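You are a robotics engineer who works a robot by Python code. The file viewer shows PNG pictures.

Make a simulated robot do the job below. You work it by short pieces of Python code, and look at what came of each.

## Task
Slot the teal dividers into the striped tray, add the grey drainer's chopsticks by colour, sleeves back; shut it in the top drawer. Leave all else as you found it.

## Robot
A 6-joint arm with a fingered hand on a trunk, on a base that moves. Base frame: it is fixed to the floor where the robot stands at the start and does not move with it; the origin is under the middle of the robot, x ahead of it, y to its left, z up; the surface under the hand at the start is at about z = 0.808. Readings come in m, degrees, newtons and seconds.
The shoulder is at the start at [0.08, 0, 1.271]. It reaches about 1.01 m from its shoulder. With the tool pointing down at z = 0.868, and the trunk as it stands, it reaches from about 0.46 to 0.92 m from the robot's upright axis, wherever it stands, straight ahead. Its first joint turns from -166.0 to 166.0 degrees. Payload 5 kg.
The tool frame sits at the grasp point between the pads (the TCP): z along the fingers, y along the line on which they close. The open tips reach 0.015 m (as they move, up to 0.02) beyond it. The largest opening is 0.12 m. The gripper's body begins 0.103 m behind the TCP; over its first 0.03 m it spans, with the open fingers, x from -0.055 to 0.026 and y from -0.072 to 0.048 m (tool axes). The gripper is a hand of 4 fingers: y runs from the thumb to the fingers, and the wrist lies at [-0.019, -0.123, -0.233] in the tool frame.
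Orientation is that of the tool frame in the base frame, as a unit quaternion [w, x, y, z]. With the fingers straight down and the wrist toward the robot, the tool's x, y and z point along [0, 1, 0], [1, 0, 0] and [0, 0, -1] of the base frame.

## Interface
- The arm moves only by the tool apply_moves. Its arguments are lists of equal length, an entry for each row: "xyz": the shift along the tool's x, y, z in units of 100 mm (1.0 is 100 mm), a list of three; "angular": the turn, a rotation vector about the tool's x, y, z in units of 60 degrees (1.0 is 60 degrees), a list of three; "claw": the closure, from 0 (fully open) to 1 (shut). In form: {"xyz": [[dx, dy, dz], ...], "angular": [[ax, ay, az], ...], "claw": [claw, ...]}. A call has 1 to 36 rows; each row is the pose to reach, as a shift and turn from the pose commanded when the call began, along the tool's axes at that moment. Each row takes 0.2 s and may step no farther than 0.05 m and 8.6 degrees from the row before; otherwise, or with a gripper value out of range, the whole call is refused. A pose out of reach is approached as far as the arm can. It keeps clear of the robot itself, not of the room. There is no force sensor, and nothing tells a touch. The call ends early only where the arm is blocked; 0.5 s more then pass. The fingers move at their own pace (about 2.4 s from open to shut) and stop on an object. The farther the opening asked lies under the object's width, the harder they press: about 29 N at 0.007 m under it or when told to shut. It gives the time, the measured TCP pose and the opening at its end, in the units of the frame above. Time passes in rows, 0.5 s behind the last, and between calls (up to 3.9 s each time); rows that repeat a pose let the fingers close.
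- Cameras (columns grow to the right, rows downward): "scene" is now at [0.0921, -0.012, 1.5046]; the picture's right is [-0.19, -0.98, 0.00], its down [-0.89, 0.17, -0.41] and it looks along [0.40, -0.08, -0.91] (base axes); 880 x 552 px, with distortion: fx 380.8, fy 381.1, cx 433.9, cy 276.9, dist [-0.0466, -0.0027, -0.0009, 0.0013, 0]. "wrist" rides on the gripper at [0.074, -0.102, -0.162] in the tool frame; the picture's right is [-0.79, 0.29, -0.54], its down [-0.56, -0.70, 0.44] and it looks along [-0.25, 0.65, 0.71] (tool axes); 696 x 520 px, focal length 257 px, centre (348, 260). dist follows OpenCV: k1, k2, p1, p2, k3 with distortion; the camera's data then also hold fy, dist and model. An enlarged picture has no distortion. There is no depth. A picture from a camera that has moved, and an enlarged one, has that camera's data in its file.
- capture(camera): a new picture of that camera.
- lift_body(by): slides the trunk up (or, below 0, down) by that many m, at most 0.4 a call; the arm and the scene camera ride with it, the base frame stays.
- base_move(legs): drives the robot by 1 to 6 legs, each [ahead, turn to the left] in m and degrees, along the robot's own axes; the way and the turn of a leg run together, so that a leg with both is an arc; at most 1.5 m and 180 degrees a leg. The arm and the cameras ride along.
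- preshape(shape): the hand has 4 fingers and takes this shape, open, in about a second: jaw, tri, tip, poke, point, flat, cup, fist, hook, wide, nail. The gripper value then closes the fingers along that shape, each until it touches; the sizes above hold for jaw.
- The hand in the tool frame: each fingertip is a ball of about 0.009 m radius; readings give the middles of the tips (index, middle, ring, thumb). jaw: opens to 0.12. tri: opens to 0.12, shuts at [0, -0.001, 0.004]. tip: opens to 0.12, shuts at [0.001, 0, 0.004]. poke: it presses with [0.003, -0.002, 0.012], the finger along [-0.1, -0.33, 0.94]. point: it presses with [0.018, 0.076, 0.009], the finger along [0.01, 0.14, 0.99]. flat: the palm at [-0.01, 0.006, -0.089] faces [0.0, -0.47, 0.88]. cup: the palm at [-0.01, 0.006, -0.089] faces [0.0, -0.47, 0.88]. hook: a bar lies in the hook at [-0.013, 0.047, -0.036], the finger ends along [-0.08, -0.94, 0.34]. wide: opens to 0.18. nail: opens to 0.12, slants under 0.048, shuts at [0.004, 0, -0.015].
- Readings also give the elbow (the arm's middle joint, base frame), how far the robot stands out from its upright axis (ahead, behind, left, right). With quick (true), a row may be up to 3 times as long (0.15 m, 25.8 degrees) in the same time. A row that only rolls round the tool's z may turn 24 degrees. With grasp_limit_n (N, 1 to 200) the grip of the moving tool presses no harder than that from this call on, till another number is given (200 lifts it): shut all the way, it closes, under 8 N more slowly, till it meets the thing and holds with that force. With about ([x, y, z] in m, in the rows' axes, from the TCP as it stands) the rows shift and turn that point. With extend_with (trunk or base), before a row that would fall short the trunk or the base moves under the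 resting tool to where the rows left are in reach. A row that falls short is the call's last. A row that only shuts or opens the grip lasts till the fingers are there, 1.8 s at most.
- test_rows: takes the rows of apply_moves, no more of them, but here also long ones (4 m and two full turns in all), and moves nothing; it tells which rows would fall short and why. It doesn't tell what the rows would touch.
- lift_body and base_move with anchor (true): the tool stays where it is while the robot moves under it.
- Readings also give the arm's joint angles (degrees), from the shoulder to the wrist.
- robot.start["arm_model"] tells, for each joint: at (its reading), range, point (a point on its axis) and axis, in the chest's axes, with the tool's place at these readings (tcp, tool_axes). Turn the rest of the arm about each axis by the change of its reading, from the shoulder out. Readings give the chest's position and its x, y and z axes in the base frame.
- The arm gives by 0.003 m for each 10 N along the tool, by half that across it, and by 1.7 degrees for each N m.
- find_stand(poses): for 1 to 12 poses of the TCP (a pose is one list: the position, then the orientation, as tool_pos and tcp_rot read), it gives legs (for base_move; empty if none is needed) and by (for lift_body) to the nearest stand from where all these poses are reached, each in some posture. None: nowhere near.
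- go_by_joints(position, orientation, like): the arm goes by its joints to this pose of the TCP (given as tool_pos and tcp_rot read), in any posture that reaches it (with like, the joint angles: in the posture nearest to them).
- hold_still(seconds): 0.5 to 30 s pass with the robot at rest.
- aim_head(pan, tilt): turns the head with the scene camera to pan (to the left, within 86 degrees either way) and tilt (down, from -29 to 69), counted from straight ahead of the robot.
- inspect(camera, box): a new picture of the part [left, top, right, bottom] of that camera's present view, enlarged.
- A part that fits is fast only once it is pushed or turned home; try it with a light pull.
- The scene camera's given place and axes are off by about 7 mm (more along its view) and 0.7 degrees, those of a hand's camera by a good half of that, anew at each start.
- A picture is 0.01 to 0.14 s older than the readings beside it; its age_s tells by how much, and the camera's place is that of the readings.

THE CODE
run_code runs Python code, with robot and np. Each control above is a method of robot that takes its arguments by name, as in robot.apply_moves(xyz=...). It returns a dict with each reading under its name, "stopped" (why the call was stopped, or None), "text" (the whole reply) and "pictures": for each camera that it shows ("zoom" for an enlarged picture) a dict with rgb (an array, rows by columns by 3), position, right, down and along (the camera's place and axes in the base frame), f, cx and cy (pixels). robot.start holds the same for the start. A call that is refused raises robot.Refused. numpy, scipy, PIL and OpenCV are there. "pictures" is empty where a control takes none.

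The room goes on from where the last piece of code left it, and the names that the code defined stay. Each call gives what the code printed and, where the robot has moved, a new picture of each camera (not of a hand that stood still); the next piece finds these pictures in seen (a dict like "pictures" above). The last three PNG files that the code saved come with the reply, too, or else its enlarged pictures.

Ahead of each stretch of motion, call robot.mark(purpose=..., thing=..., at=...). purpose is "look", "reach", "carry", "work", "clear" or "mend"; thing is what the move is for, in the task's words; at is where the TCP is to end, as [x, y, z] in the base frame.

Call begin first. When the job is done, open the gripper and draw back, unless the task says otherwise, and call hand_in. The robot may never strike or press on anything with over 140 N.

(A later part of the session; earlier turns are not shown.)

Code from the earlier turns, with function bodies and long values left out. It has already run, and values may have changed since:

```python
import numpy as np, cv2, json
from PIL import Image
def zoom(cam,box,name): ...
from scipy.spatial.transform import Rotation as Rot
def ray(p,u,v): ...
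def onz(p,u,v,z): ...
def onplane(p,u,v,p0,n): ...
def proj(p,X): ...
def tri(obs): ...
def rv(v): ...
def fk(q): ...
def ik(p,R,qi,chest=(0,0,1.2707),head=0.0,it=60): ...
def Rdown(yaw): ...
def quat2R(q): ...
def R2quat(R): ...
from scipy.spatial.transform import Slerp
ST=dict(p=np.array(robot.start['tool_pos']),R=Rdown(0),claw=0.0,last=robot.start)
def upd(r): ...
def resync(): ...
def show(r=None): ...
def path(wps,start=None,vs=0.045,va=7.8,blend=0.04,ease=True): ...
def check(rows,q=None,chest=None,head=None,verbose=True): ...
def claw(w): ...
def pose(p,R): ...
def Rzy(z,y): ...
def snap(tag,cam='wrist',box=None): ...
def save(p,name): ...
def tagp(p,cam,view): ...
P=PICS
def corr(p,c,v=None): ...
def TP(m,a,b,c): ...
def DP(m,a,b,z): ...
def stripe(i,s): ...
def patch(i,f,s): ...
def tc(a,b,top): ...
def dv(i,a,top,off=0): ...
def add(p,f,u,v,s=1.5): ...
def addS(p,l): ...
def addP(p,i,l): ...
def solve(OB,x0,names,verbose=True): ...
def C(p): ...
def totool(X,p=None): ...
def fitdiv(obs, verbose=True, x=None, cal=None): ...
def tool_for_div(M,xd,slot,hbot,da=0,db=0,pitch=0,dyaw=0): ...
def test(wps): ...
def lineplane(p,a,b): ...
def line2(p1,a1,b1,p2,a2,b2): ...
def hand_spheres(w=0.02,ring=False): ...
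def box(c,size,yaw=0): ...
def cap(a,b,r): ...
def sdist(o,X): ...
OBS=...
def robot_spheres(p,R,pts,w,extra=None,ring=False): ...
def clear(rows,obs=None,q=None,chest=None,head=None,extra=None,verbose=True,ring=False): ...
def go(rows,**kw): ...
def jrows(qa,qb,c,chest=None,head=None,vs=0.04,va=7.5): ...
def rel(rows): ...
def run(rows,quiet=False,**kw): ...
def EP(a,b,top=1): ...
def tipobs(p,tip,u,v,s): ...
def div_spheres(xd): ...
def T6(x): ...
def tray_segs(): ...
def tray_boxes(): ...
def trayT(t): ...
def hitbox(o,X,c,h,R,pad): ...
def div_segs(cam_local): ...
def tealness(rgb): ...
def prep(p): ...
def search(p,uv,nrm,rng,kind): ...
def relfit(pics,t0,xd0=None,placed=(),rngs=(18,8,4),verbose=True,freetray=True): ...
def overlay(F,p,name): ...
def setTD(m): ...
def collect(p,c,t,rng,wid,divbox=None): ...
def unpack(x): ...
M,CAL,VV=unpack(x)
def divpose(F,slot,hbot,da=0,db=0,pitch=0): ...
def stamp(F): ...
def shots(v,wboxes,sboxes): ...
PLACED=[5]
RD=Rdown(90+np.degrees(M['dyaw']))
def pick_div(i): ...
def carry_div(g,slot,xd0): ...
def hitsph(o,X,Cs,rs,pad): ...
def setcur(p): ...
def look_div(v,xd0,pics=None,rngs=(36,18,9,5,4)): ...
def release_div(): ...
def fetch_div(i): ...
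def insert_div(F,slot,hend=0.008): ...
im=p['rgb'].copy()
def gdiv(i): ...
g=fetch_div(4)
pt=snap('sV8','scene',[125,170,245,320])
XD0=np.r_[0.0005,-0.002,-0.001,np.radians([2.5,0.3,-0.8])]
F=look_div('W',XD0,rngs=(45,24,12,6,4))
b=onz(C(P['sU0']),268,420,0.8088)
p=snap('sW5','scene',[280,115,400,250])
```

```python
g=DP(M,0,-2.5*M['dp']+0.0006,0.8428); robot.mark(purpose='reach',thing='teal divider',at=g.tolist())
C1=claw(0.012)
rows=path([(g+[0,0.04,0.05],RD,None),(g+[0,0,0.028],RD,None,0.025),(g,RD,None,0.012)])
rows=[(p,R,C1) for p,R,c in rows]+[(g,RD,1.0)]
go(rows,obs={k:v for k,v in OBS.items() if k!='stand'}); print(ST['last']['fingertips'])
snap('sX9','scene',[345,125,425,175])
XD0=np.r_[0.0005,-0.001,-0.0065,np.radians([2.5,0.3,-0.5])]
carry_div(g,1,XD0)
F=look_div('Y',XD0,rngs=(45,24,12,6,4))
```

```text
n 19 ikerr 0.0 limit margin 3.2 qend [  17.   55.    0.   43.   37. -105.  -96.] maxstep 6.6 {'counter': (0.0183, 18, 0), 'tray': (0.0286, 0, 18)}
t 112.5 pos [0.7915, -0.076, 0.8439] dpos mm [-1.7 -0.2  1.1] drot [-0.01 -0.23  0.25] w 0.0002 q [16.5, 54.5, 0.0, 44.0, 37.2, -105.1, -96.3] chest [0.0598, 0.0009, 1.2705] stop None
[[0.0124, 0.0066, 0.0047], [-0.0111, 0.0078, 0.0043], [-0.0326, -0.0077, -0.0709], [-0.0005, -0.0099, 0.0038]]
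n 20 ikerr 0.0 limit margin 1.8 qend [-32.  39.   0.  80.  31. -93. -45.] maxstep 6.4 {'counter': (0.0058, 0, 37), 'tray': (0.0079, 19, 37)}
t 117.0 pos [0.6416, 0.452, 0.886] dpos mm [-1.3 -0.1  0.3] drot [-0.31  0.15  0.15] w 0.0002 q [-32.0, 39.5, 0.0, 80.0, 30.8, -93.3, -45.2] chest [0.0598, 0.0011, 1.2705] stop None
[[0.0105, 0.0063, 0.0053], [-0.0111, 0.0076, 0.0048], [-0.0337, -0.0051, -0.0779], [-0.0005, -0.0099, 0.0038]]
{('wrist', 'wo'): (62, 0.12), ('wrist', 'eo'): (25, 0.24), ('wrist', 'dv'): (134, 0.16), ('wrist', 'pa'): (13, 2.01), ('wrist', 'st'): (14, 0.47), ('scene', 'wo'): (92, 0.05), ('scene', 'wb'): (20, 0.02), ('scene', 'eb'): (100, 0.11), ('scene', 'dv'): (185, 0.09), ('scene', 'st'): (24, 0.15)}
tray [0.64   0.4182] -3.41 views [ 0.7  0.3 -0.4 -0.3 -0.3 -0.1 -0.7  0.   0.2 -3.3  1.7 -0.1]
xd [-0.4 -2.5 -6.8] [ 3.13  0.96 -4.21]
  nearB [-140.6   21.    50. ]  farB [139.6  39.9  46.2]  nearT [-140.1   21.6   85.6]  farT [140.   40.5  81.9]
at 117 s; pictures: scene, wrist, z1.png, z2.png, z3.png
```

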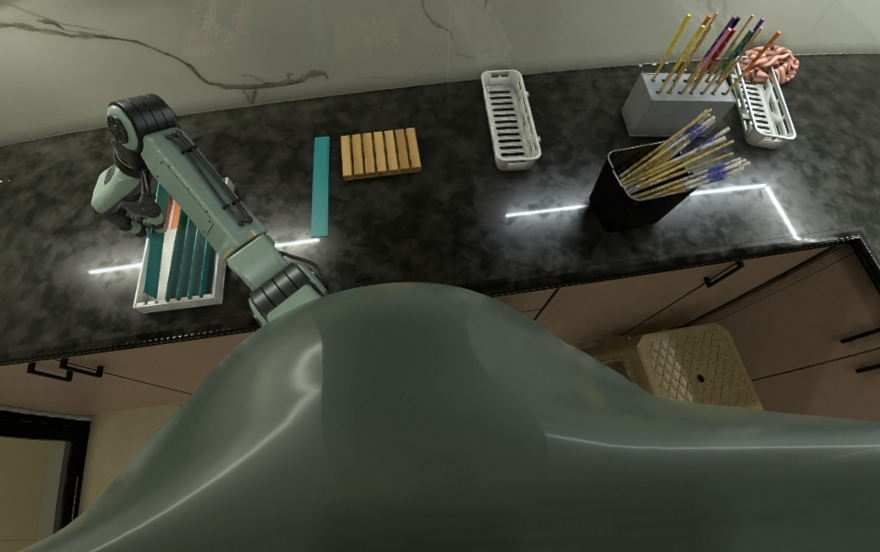

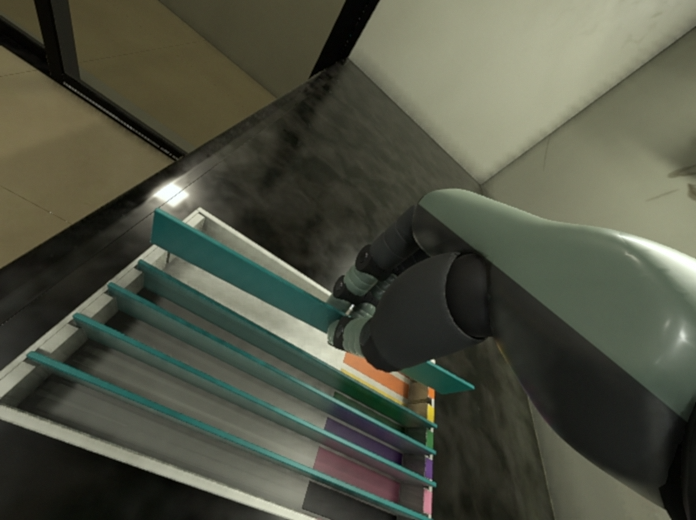

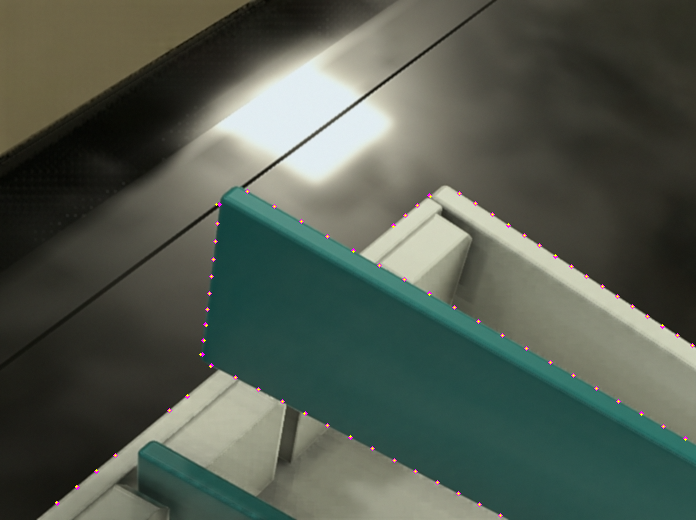

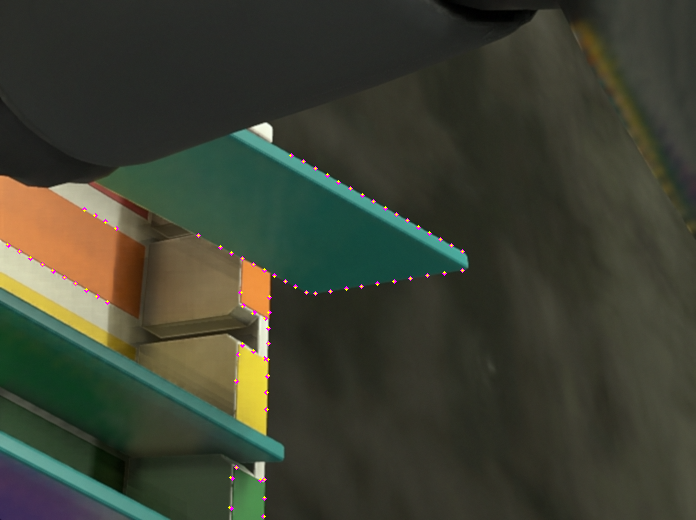

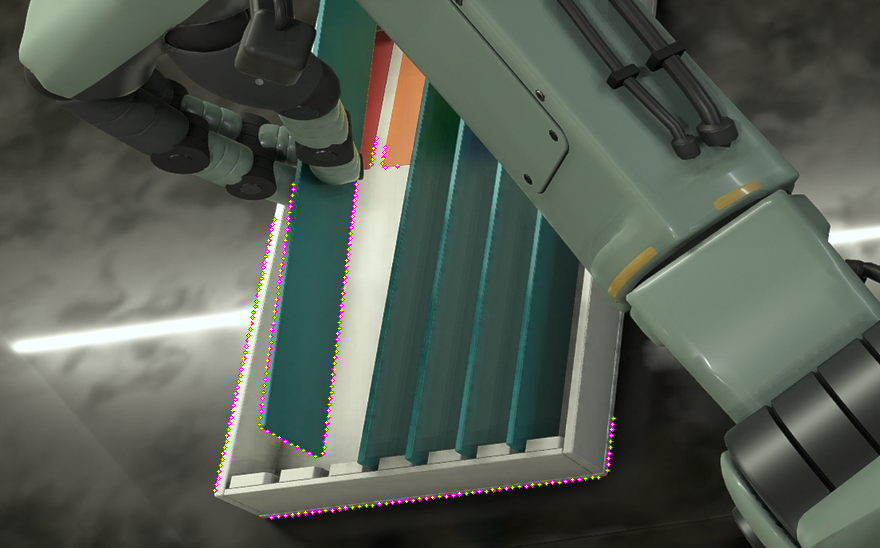

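```python
def stage1(F,slot):
    robot.mark(purpose='work',thing='teal divider',at=divpose(F,slot,0.014)[0].tolist())
    a=divpose(F,slot,0.044,da=-0.0012,pitch=1.6)
    rows=[((ST['p']+a[0])/2,Slerp([0,1],Rot.from_matrix([ST['R'],a[1]]))(0.5).as_matrix(),1.0),a+(1.0,)]
    for h,da,pi in [(0.040,-0.0012,1.8),(0.0355,-0.0012,2.0),(0.0325,-0.001,2.0)]: rows.append(divpose(F,slot,h,da=da,pitch=pi)+(1.0,))
    run(rows); print(ST['last']['fingertips'])
T=F['t'].copy(); stage1(F,1)
F=look_div('Z',F['xd'])
```

```text
t 118.5 pos [0.6435, 0.4543, 0.8691] dpos mm [ 0.2  0.3 -1. ] drot [-0.19 -0.09 -0.09] w 0.0002 q [-32.1, 37.6, 0.0, 80.1, 30.2, -89.8, -42.3] chest [0.0598, 0.0012, 1.2705] stop None
[[0.0105, 0.0063, 0.0053], [-0.0111, 0.0076, 0.0048], [-0.0337, -0.0051, -0.0779], [-0.0005, -0.0099, 0.0038]]
{('wrist', 'wo'): (61, 0.25), ('wrist', 'eo'): (22, 0.34), ('wrist', 'dv'): (121, 0.11), ('wrist', 'st'): (10, 0.01), ('wrist', 'pa'): (8, 1.21), ('scene', 'wo'): (91, 0.04), ('scene', 'wb'): (22, 0.04), ('scene', 'eb'): (100, 0.01), ('scene', 'dv'): (188, 0.81), ('scene', 'st'): (2, 0.51)}
tray [0.6392 0.4187] -3.35 views [ 0.3  0.3 -0.2 -0.4 -0.3  0.9 -0.3 -0.3 -0.3 -0.8  0.1 -1.1]
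xd [ 1.6 -2.5 -7.3] [ 2.78  0.89 -4.33]
  nearB [-140.9   33.9   35.7]  farB [139.8  32.9  27.6]  nearT [-139.9   33.6   71.4]  farT [140.8  32.6  63.3]
at 119 s; pictures: scene, wrist, z1.png, z2.png, z3.png
```

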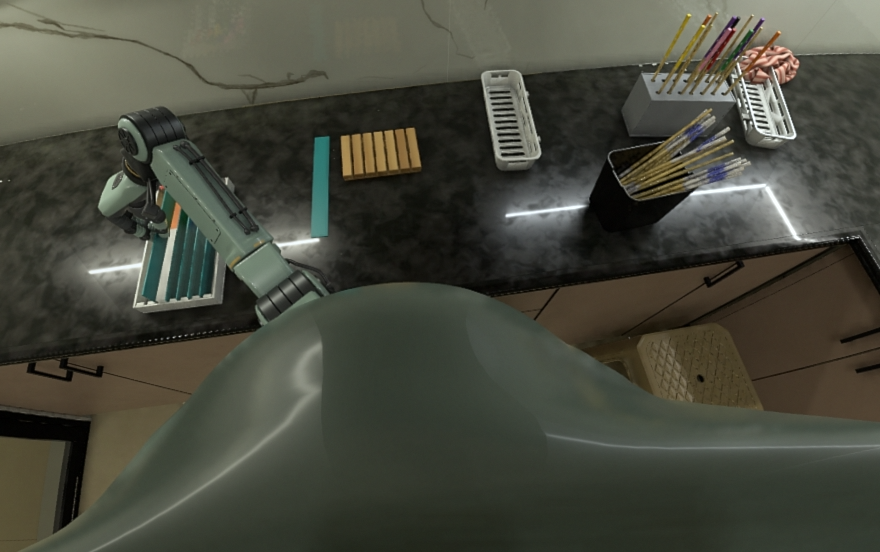

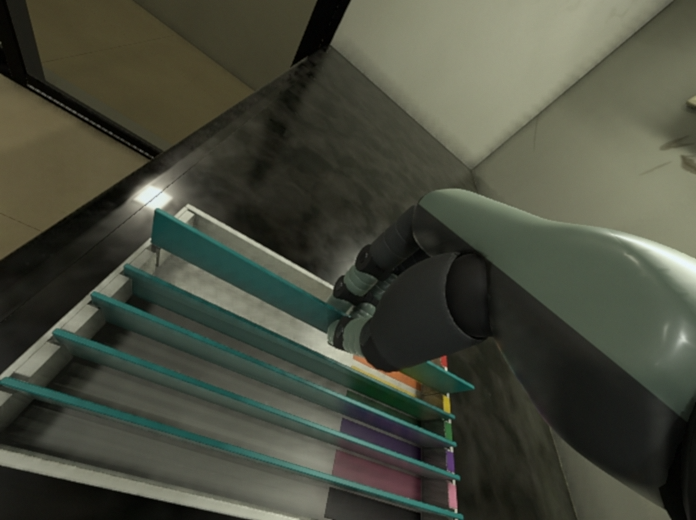

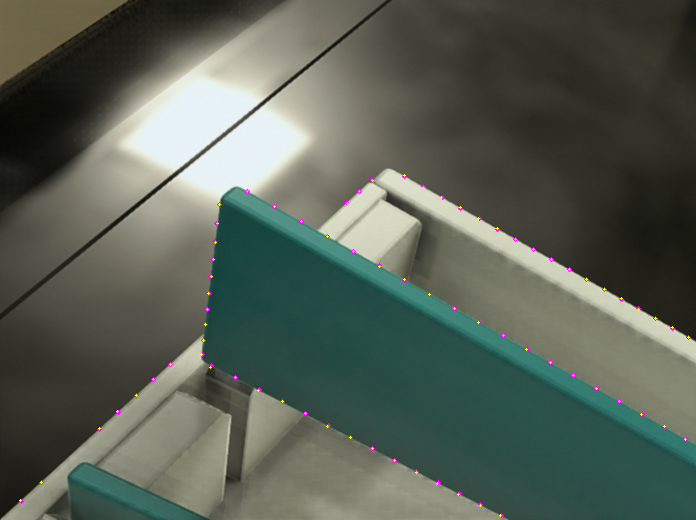

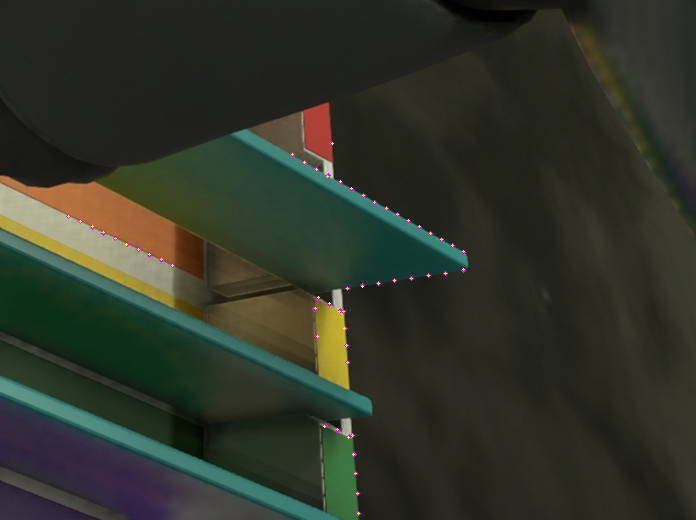

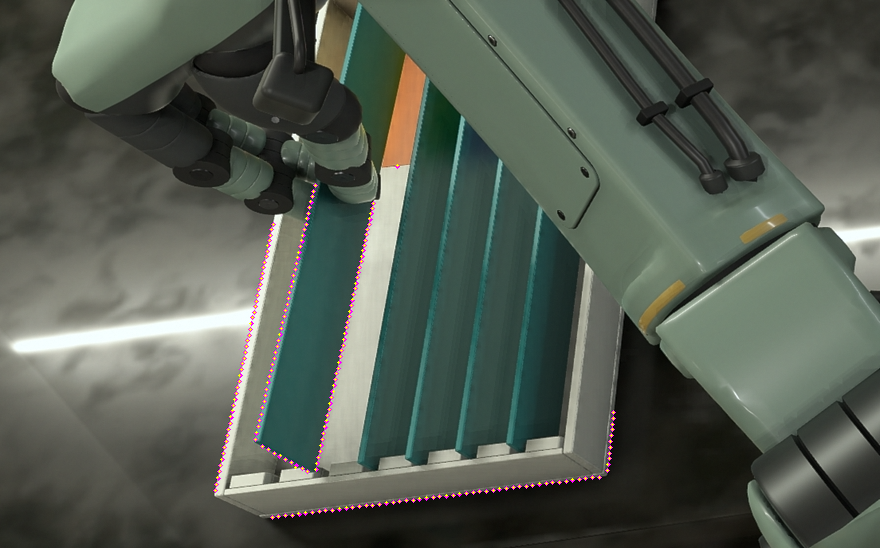

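```python
def stage2(F,slot,hend):
    rows=[divpose(F,slot,h,da=da,pitch=pi)+(1.0,) for h,da,pi in [(0.0312,0.0005,1.7),(0.029,0.0005,1.6),(0.026,0.0004,1.2),(0.022,0.0002,0.7),(0.018,0,0.2),(hend,0,0)]]
    run(rows); print(ST['last']['fingertips'])
T=F['t'].copy(); stage2(F,1,0.0158)
F=look_div('a',F['xd'])
```

```text
t 120.0 pos [0.6419, 0.4539, 0.8535] dpos mm [-1.1  0.1 -0.8] drot [-0.19 -0.05  0.36] w 0.0002 q [-32.5, 36.4, 0.0, 79.8, 29.2, -88.0, -44.1] chest [0.0599, 0.0011, 1.2705] stop None
[[0.0111, 0.0072, 0.0051], [-0.0111, 0.0076, 0.0048], [-0.0337, -0.0051, -0.0779], [0.0008, -0.0096, 0.0036]]
{('wrist', 'wo'): (57, 0.07), ('wrist', 'eo'): (31, 0.31), ('wrist', 'dv'): (114, 0.11), ('wrist', 'pa'): (9, 0.89), ('scene', 'wo'): (88, 0.06), ('scene', 'wb'): (22, 0.01), ('scene', 'eb'): (100, 0.03), ('scene', 'dv'): (157, 0.06)}
tray [0.6394 0.4185] -3.39 views [ 0.1  0.3 -0.1 -0.4 -0.5  0.3 -0.1 -0.3 -0.6  0.1  0.3 -0. ]
xd [ 0.2 -2.2 -7.7] [ 3.09  1.4  -3.7 ]
  nearB [-140.9   33.1   17.9]  farB [139.9  32.4  15.1]  nearT [-140.5   33.2   53.6]  farT [140.3  32.6  50.8]
at 120 s; pictures: scene, wrist, z1.png, z2.png, z3.png
```

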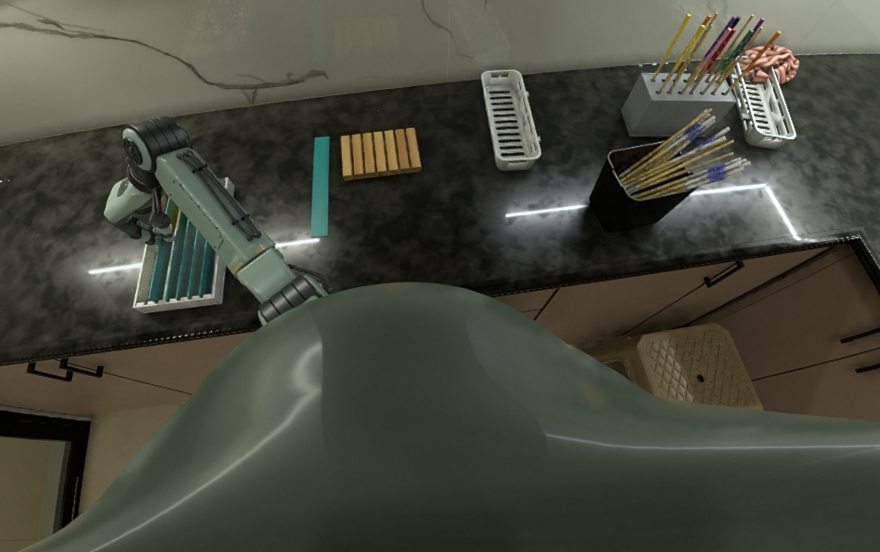

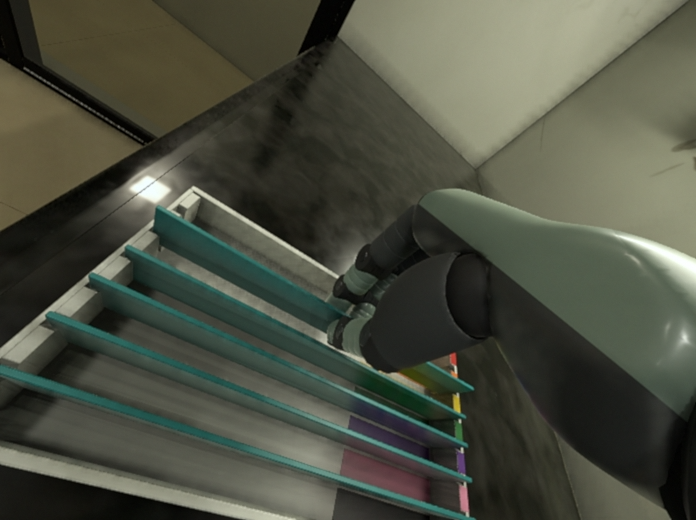

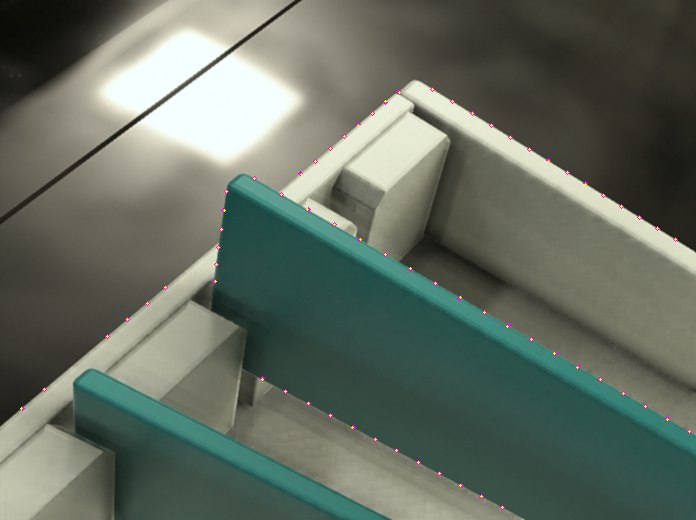

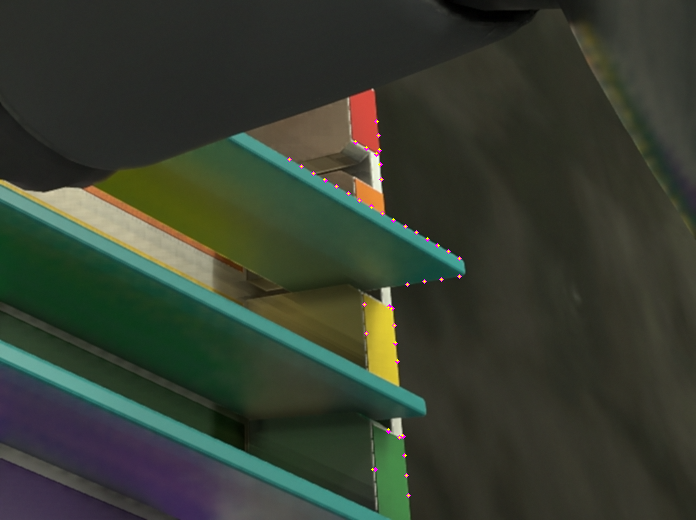

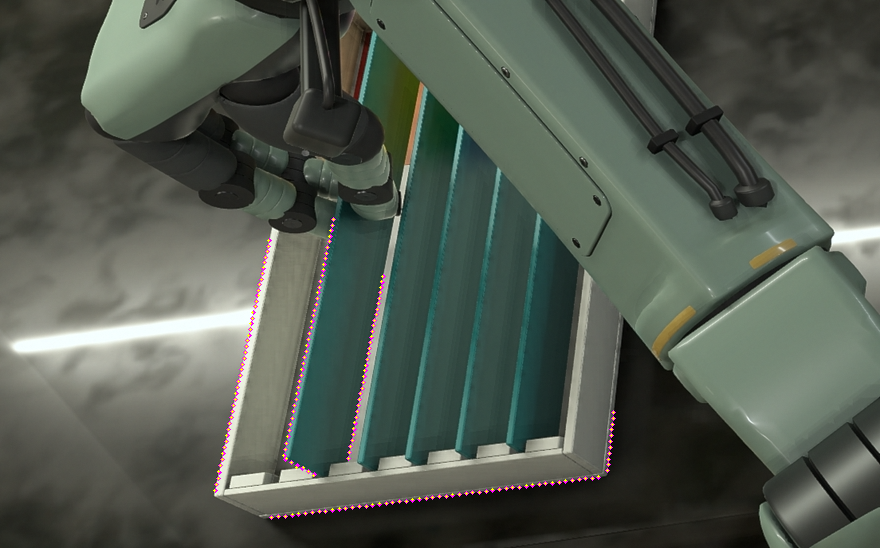

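```python
T=F['t'].copy(); release_div(); PLACED.append(1)
cs=[onz(C(P['sW5']),u,v,0.8118) for u,v in [(339,95),(398,90),(327,496),(394,492)]]; print(cs)
fc=np.mean(cs,0); ax=(cs[0]+cs[1]-cs[2]-cs[3]); ax/=np.linalg.norm(ax); fyaw=np.degrees(np.arctan2(ax[1],ax[0])); print(fc,fyaw)
OBS['stand']=box((M['dx']-0.012,M['dy']+0.003,0.817),(0.10,0.18,0.017),-2.8)
gp=fc+ax*0.075; gp[2]=0.8218; Rf=Rdown(90+fyaw); Rf2=Rdown(90-2.0)
ax2=np.array([np.cos(np.radians(-2)),np.sin(np.radians(-2)),0])
gend=np.array([0.426-0.103+0.14,0.185,0.8228])+ax2*0.075
robot.mark(purpose='mend',thing='fallen teal divider',at=gend.tolist())
C2=claw(0.010)
rows=path([(ST['p']+[0.02,-0.04,0.015],None,None),(gp+[-0.01,0.03,0.05],Rf,None),(gp+[0,0,0.012],Rf,None,0.025),(gp,Rf,None,0.006)])
gmid=gp+(gend-gp)*0.8
rows=[(p,R,C2) for p,R,c in rows]+path([(gmid,Slerp([0,1],Rot.from_matrix([Rf,Rf2]))(0.8).as_matrix(),C2)],start=(gp,Rf,C2),vs=0.025)
e,b,qs=clear(rows); clear(path([(gend,Rf2,C2)],start=rows[-1]),q=qs[-1])
go(rows); print(ST['last']['fingertips']); w=snap('wb0')
```

```text
t 121.9 pos [0.6426, 0.4534, 0.8734] dpos mm [-0.4 -0.4 -0.9] drot [-0.18  0.06  0.37] w 0.0042 q [-32.5, 37.4, 0.0, 81.4, 29.2, -90.3, -42.8] chest [0.0598, 0.0011, 1.2705] stop None
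[array([0.8843, 0.1385, 0.8118]), array([0.8814, 0.1033, 0.8118]), array([0.6054, 0.1626, 0.8118]), array([0.601 , 0.1278, 0.8118])]
[0.743  0.133  0.8118] -4.958345216037772
n 26 ikerr 0.0 limit margin 3.0 qend [  -6.   19.    0.  105.   40. -112.  -62.] maxstep 8.0 {'counter': (-0.0027, 13, 0), 'tray': (0.0154, 0, 18), 'stand': (0.0135, 13, 20)}
n 4 ikerr 0.0 limit margin 1.4 qend [  -8.   12.    0.  115.   40. -114.  -59.] maxstep 3.4 {'counter': (-0.0019, 0, 0)}
n 26 ikerr 0.0 limit margin 3.0 qend [  -6.   19.    0.  105.   40. -112.  -62.] maxstep 8.0 {'counter': (-0.0027, 13, 0), 'tray': (0.0154, 0, 18), 'stand': (0.0135, 13, 20)}
t 127.6 pos [0.5941, 0.1709, 0.8259] dpos mm [ 0.2 -0.3  3.3] drot [-0.12 -0.34  0.07] w 0.0087 q [-5.9, 18.9, 0.0, 105.7, 39.8, -112.2, -62.0] chest [0.0594, 0.0007, 1.2705] stop None
[[0.0112, 0.014, 0.0053], [-0.0114, 0.0137, 0.0037], [-0.033, -0.0088, -0.0651], [-0.0015, -0.0148, 0.0042]]
at 128 s; pictures: scene, wrist
```

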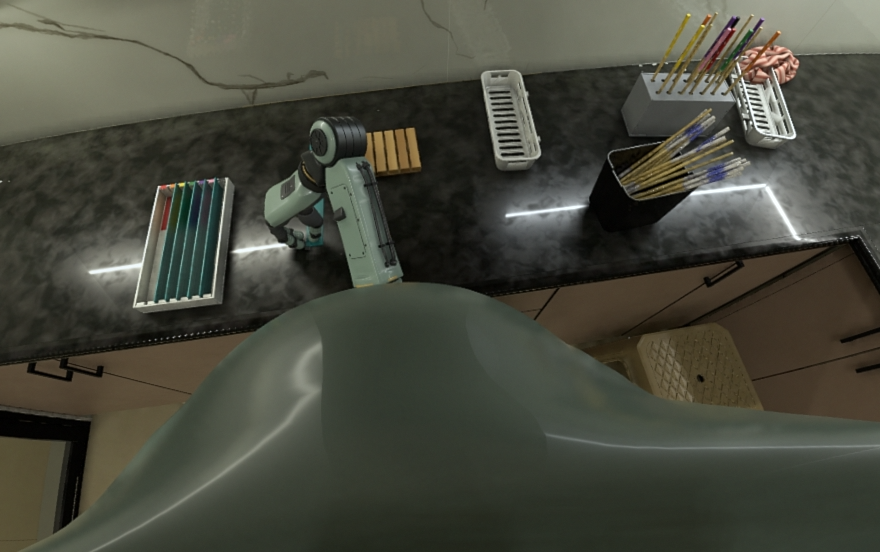

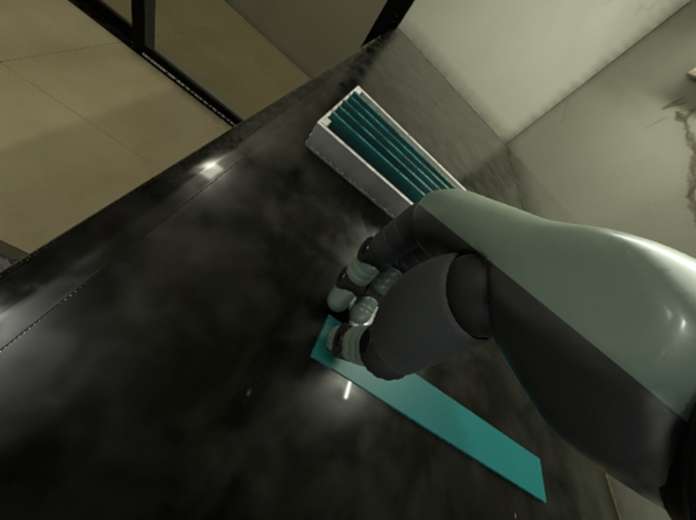

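```python
wa=snap('wb1','wrist',[290,300,406,387]); wb=snap('wb2','wrist',[460,430,576,517]); save(wa,'z1'); save(wb,'z2')
nr=onz(C(w),310,356,0.8118); fr=onz(C(w),546,503,0.8118); fl=onz(C(w),540,459,0.8118); print(nr,fr,fl,np.linalg.norm(fr-nr))
ax=fr-nr; ax/=np.linalg.norm(ax); lf=np.array([-ax[1],ax[0],0]); fc=(fr+nr)/2+lf*0.0178; fyaw=np.degrees(np.arctan2(ax[1],ax[0])); print(fc,fyaw)
gp=fc+ax*0.075; gp[2]=0.8222; Rf=Rdown(90+fyaw); C3=claw(0.044)
robot.mark(purpose='mend',thing='fallen teal divider',at=gp.tolist())
rows=path([(ST['p']+[0.002,0,0.016],None,None,0.012),(gp+[-0.005,0,0.018],Rf,None),(gp,Rf,None,0.007)])
rows=[(p,R,C3 if k>0 else C2) for k,(p,R,c) in enumerate(rows)]
go(rows,grasp_limit_n=5); print(ST['last']['fingertips'])
run([(gp,Rf,1.0)]); print(ST['last']['fingertips'])
save(snap('sb3','scene',[270,125,350,180]),'z3')
```

```text
[0.5822 0.1402 0.8118] [0.8625 0.117  0.8118] [0.8671 0.1528 0.8118] 0.28124020776245934
[0.7238 0.1463 0.8118] -4.7293454708430875
n 11 ikerr 0.0 limit margin 2.1 qend [ -1.  48.   0.  54.  37. -95. -78.] maxstep 10.9 {'counter': (-0.0023, 10, 0), 'stand': (0.0108, 10, 20)}
t 130.0 pos [0.7981, 0.1392, 0.8242] dpos mm [-0.5 -0.9  2. ] drot [ 0.11 -0.12  0.26] w 0.041 q [-1.5, 47.6, 0.0, 54.1, 37.1, -95.8, -78.3] chest [0.0597, 0.0008, 1.2705] stop None
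[[0.0115, 0.0296, 0.0049], [-0.0117, 0.0307, 0.0056], [-0.033, -0.0088, -0.0651], [-0.0002, -0.0326, 0.0043]]
t 131.5 pos [0.798, 0.1409, 0.8247] dpos mm [-0.6  0.8  2.5] drot [ 0.11 -0.23  0.26] w 0.0145 q [-1.5, 47.6, 0.0, 54.3, 37.1, -95.8, -78.2] chest [0.0595, 0.0012, 1.2705] stop None
[[0.0112, 0.015, 0.0044], [-0.011, 0.0182, 0.0047], [-0.0335, -0.0095, -0.0666], [0.0, -0.0203, 0.0044]]
at 132 s; pictures: scene, wrist, z1.png, z2.png, z3.png
```

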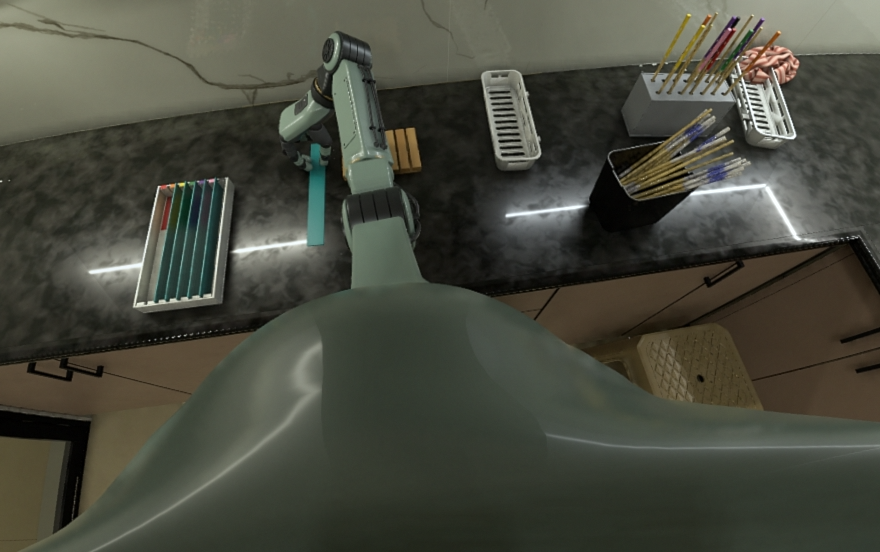

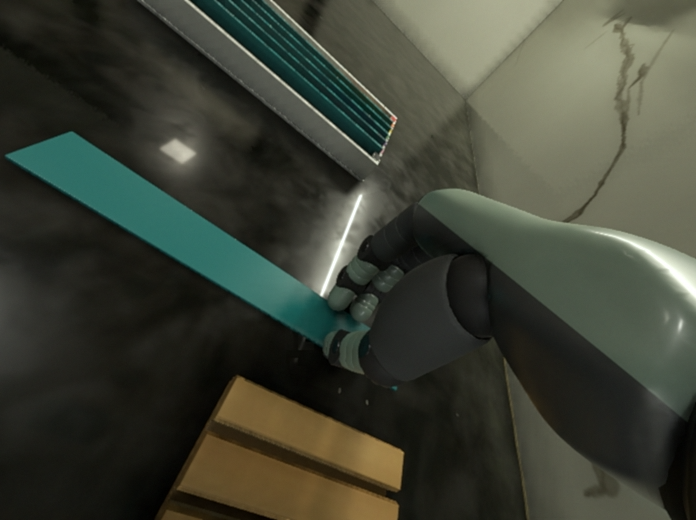

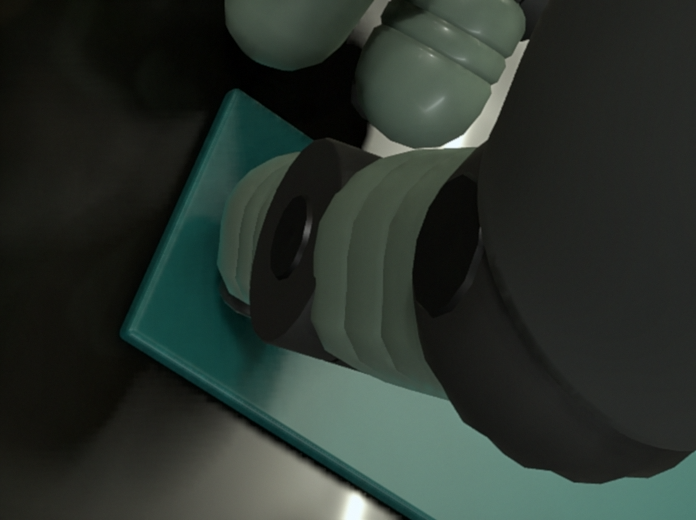

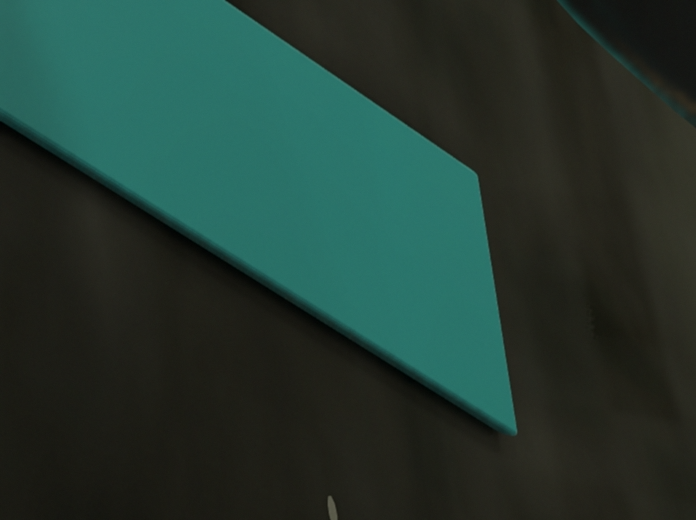

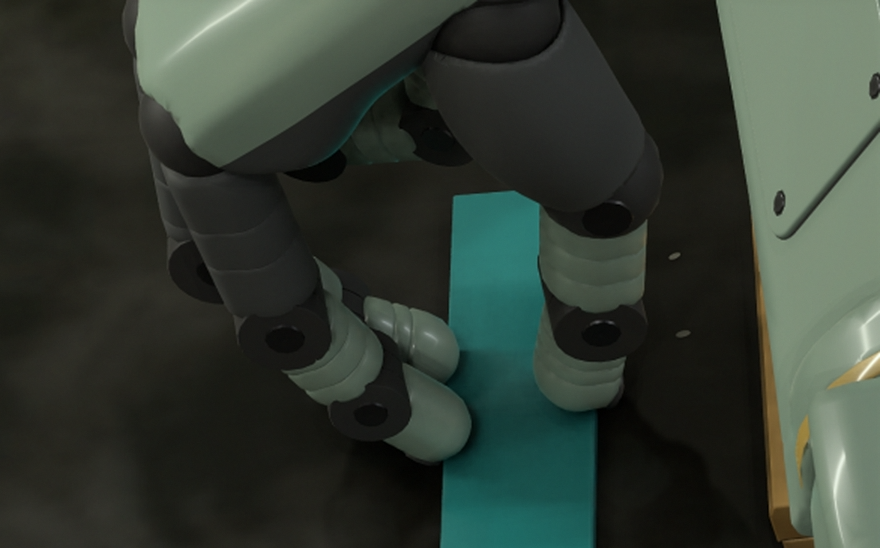

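```python
gp2=gp+[0,0,-0.0004]
robot.mark(purpose='mend',thing='fallen teal divider',at=(gp2-ax*0.26).tolist())
rows=path([(gp2-ax*0.19,Rf,1.0)],start=(gp2,Rf,1.0),vs=0.025)
go(rows); print(ST['last']['fingertips']); w=snap('wc0'); save(snap('wc1','wrist',[0,90,160,210]),'z1')
```

```text
n 10 ikerr 0.0 limit margin 3.6 qend [  -4.   20.    0.  103.   40. -111.  -63.] maxstep 7.6 {'counter': (-0.0027, 0, 0), 'stand': (0.0284, 0, 20)}
t 134.0 pos [0.6086, 0.1556, 0.8255] dpos mm [-0.6 -0.2  3.7] drot [ 0.1  -0.46  0.14] w 0.0123 q [-3.9, 19.8, 0.0, 103.9, 39.8, -111.4, -62.7] chest [0.0595, 0.0008, 1.2705] stop None
[[0.0109, 0.0139, 0.0052], [-0.0122, 0.0187, 0.0051], [-0.0333, -0.0045, -0.0754], [-0.002, -0.0185, 0.0039]]
at 134 s; pictures: scene, wrist, z1.png
```

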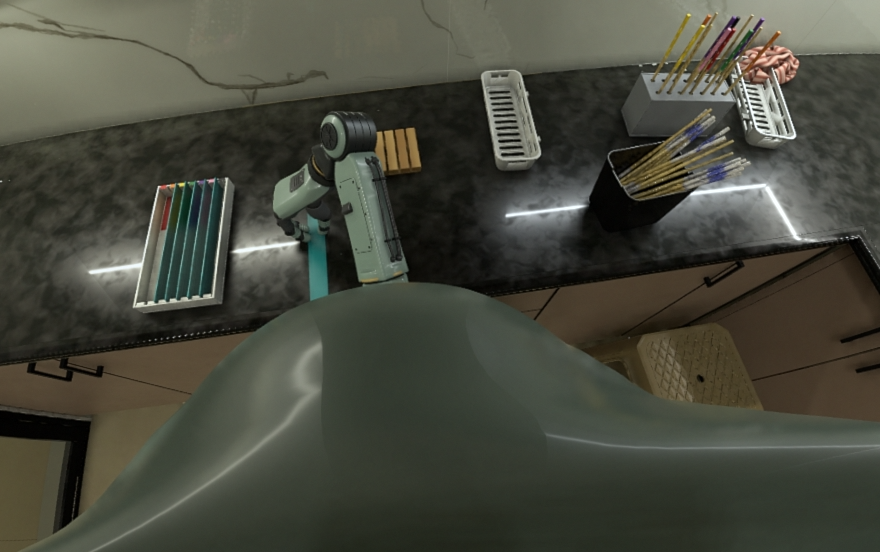

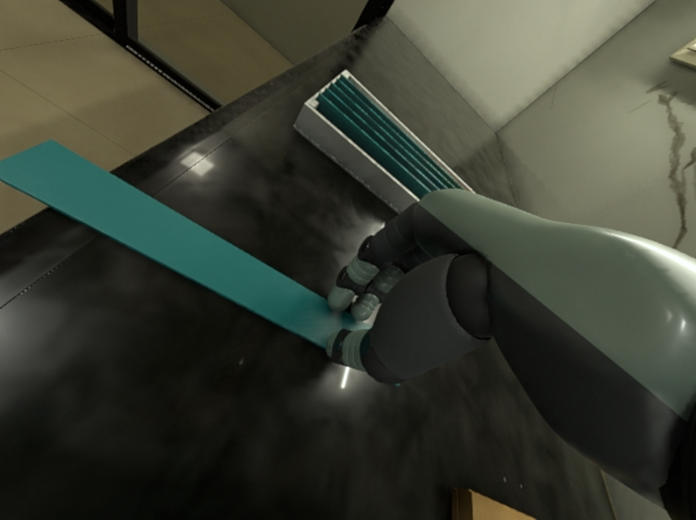

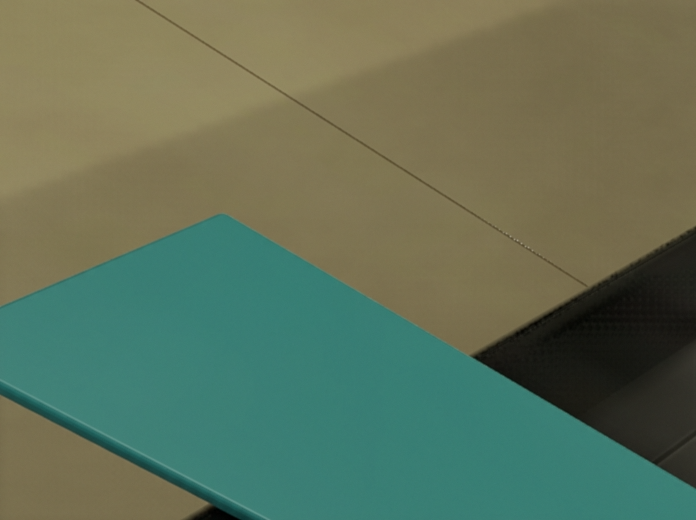

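```python
a=onz(C(P['wc1']),221,213,0.8118); e1=onz(C(P['wc1']),471,356,0.8088); oh=e1[0]-a[0]; print(a,e1,oh)
d=0.101-oh; assert 0.05<d<0.085
gp3=ST['p']-ax*d+[0,0,0.0005]
rows=path([(gp3,Rf,1.0)],vs=0.02)
Rt=rv([0,np.radians(-18),0])@Rf; C4=claw(0.022)
rows+=[(gp3+[0,0,0.006],Rf,1.0),(gp3+[0.001,0,0.014],rv([0,np.radians(-2),0])@Rf,1.0)]
rows+=path([(gp3+[0.007,0,0.026],rv([0,np.radians(-7),0])@Rf,C4),(gp3+[0.02,0,0.075],Rt,C4)],start=rows[-1][:2]+(C4,))
go(rows)
r=robot.base_move(legs=[[-0.26,0]]); upd(r); resync(); show()
save(snap('wd0','wrist',[270,310,450,460]),'z1'); save(snap('sd0','scene',[250,120,400,260]),'z2')
```

```text
[0.3984 0.1733 0.8118] [0.4276 0.175  0.8088] 0.02920675551286389
n 13 ikerr 0.0 limit margin 0.3 qend [  -6.   11.    0.  131.   37. -111.  -62.] maxstep 4.0 {'counter': (-0.0027, 0, 0)}
t 137.0 pos [0.5574, 0.161, 0.8978] dpos mm [-0.3 -0.7  0.5] drot [-0.06  0.04  0.08] w 0.0221 q [-6.2, 11.1, 0.0, 130.8, 37.4, -111.6, -61.6] chest [0.0597, 0.0008, 1.2705] stop None
t 139.1 pos [0.2966, 0.1623, 0.8972] dpos mm [0. 0. 0.] drot [0. 0. 0.] w 0.0221 q [-6.2, 11.0, 0.0, 130.9, 37.3, -111.6, -61.7] chest [-0.1997, 0.001, 1.2712] stop None
at 139 s; pictures: scene, wrist, z1.png, z2.png
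```

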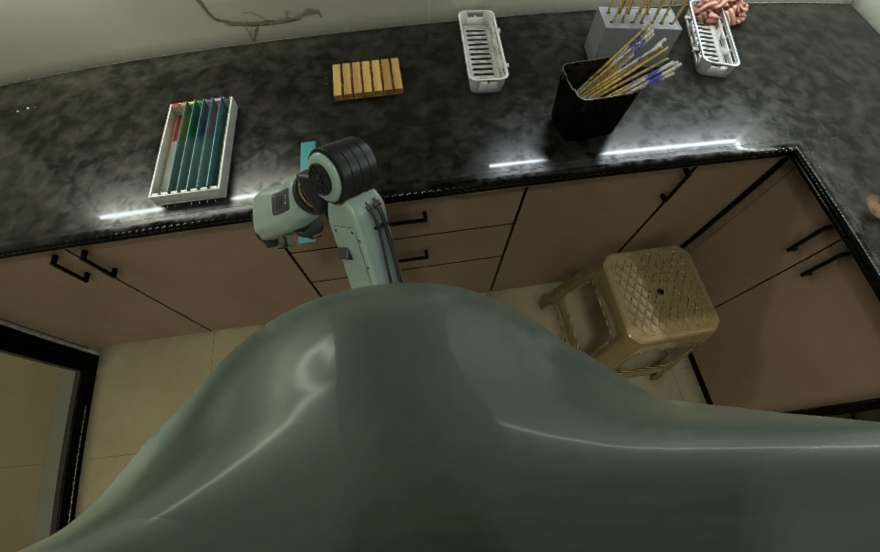

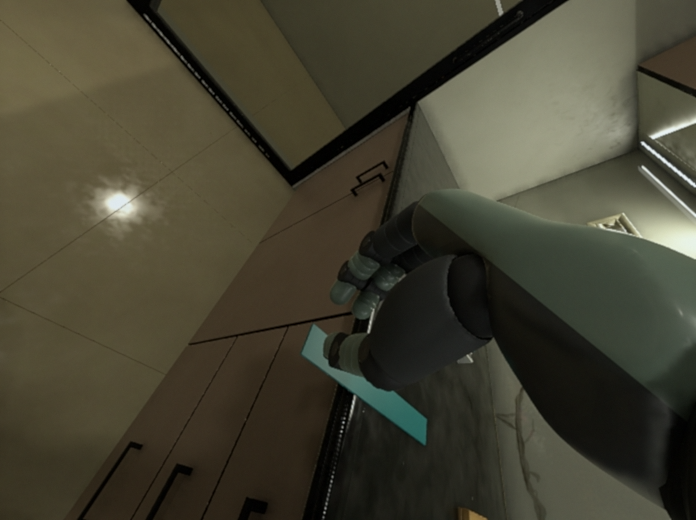

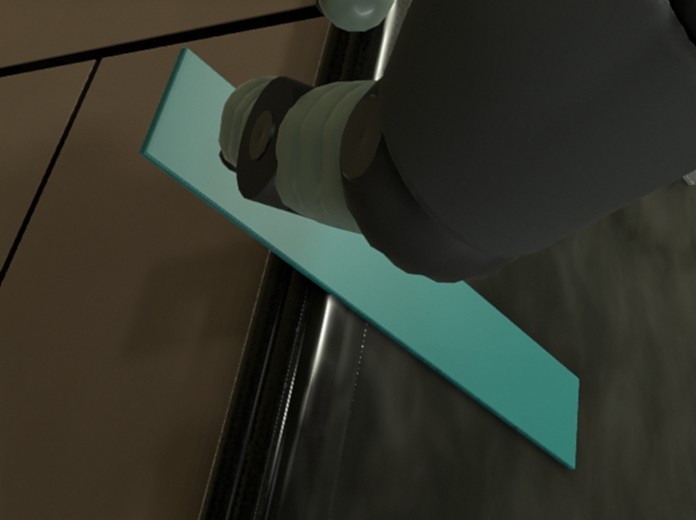

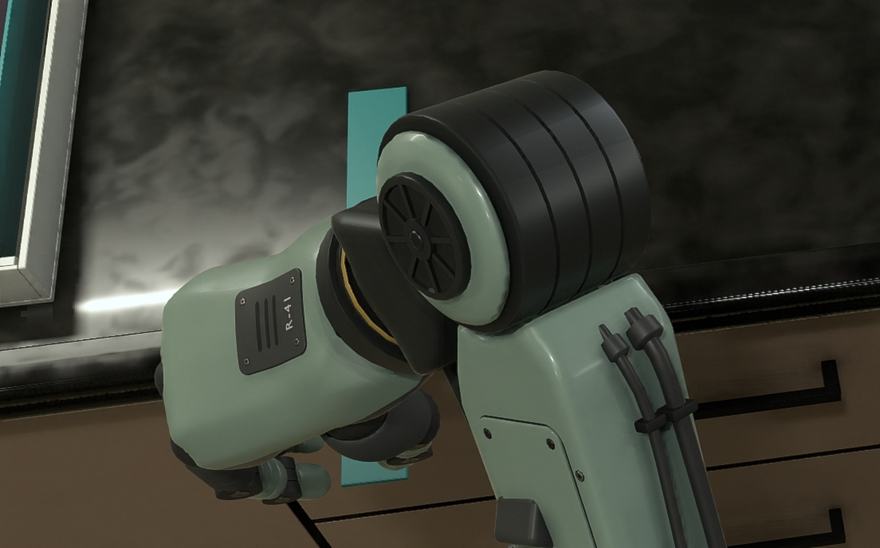

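```python
snap('wd1','wrist',[150,420,290,520]); snap('sd1','scene',[370,190,460,280]); snap('wd2','wrist',[160,300,360,450])
zt=0.8118
A=[onz(C(P['wd0']),u,v,zt) for u,v in [(185,47),(141,152),(579,380),(575,468)]]; B=[onz(C(P['sd0']),u,v,zt) for u,v in [(341,484),(408,477),(349,92),(406,86)]]
print(np.array(A),np.array(B))
nl,nr,fl,fr=[(a+b)/2 for a,b in zip(A,B)]
ax=(fl+fr-nl-nr); ax/=np.linalg.norm(ax); lf=np.array([-ax[1],ax[0],0]); print(np.degrees(np.arctan2(ax[1],ax[0])))
OBS['plate']=box((nr+nl)/2+ax*0.14-[0,0,0.0015],(0.28,0.036,0.003),np.degrees(np.arctan2(ax[1],ax[0])))
Rside=Rzy(lf,(0,0,-1)); sp=nr+ax*((0.3765-nr[0]))+lf*0.0052; sp[2]=0.8104; print(sp,(sp-nr)@ax)
pre=sp-lf*0.04
qg,e,_=ik(pre,Rside,[5,8,0,98,54,-100,104],ST['chest'],ST['head'])
for bump in ([-0.02,-0.055,-0.015],[-0.025,-0.05,-0.02],[-0.03,-0.06,-0.02]):
    wp=jrows(ST['q'],qg,C4)
    wp=[(p+np.array(bump)*np.sin(np.pi*(k+1)/12)*min(1,(k+1)/7),R,c) for k,(p,R,c) in enumerate(wp)]
    rows2=path(wp+[(sp-lf*0.025,Rside,C4,0.015)]); e,b,qs=clear(rows2)
    if e<1e-3 and b['plate'][0]>0.008 and b['counter'][0]>0.008: break
else: raise RuntimeError('no path')
t=robot.test_rows(**rel(rows2))['text']; assert t.startswith('every row'),t
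robot.mark(purpose='mend',thing='fallen teal divider',at=sp.tolist())
run(rows2)
save(snap('we0','wrist',[0,100,140,205]),'z1'); save(snap('se0','scene',[250,120,400,260]),'z2')
```

```text
[[0.331  0.1907 0.8118]
 [0.3283 0.1555 0.8118]
 [0.6113 0.1731 0.8118]
 [0.6093 0.1388 0.8118]] [[0.334  0.1902 0.8118]
 [0.3314 0.1543 0.8118]
 [0.6139 0.1723 0.8118]
 [0.612  0.1373 0.8118]]
-3.5385611500760255
[0.3767 0.1572 0.8104] 0.046675975819358145
n 28 ikerr 0.0 limit margin 2.6 qend [  12.   14.    0.   91.   55. -106.   97.] maxstep 6.9 {'counter': (0.0147, 22, 25), 'plate': (0.014, 27, 7)}
t 145.0 pos [0.3742, 0.1317, 0.811] dpos mm [-1.  -0.6  0.6] drot [-0.01 -0.16  0.3 ] w 0.0221 q [12.0, 13.9, 0.0, 91.0, 55.1, -105.8, 96.8] chest [-0.2008, -0.0006, 1.2713] stop None
at 145 s; pictures: scene, wrist, z1.png, z2.png
```

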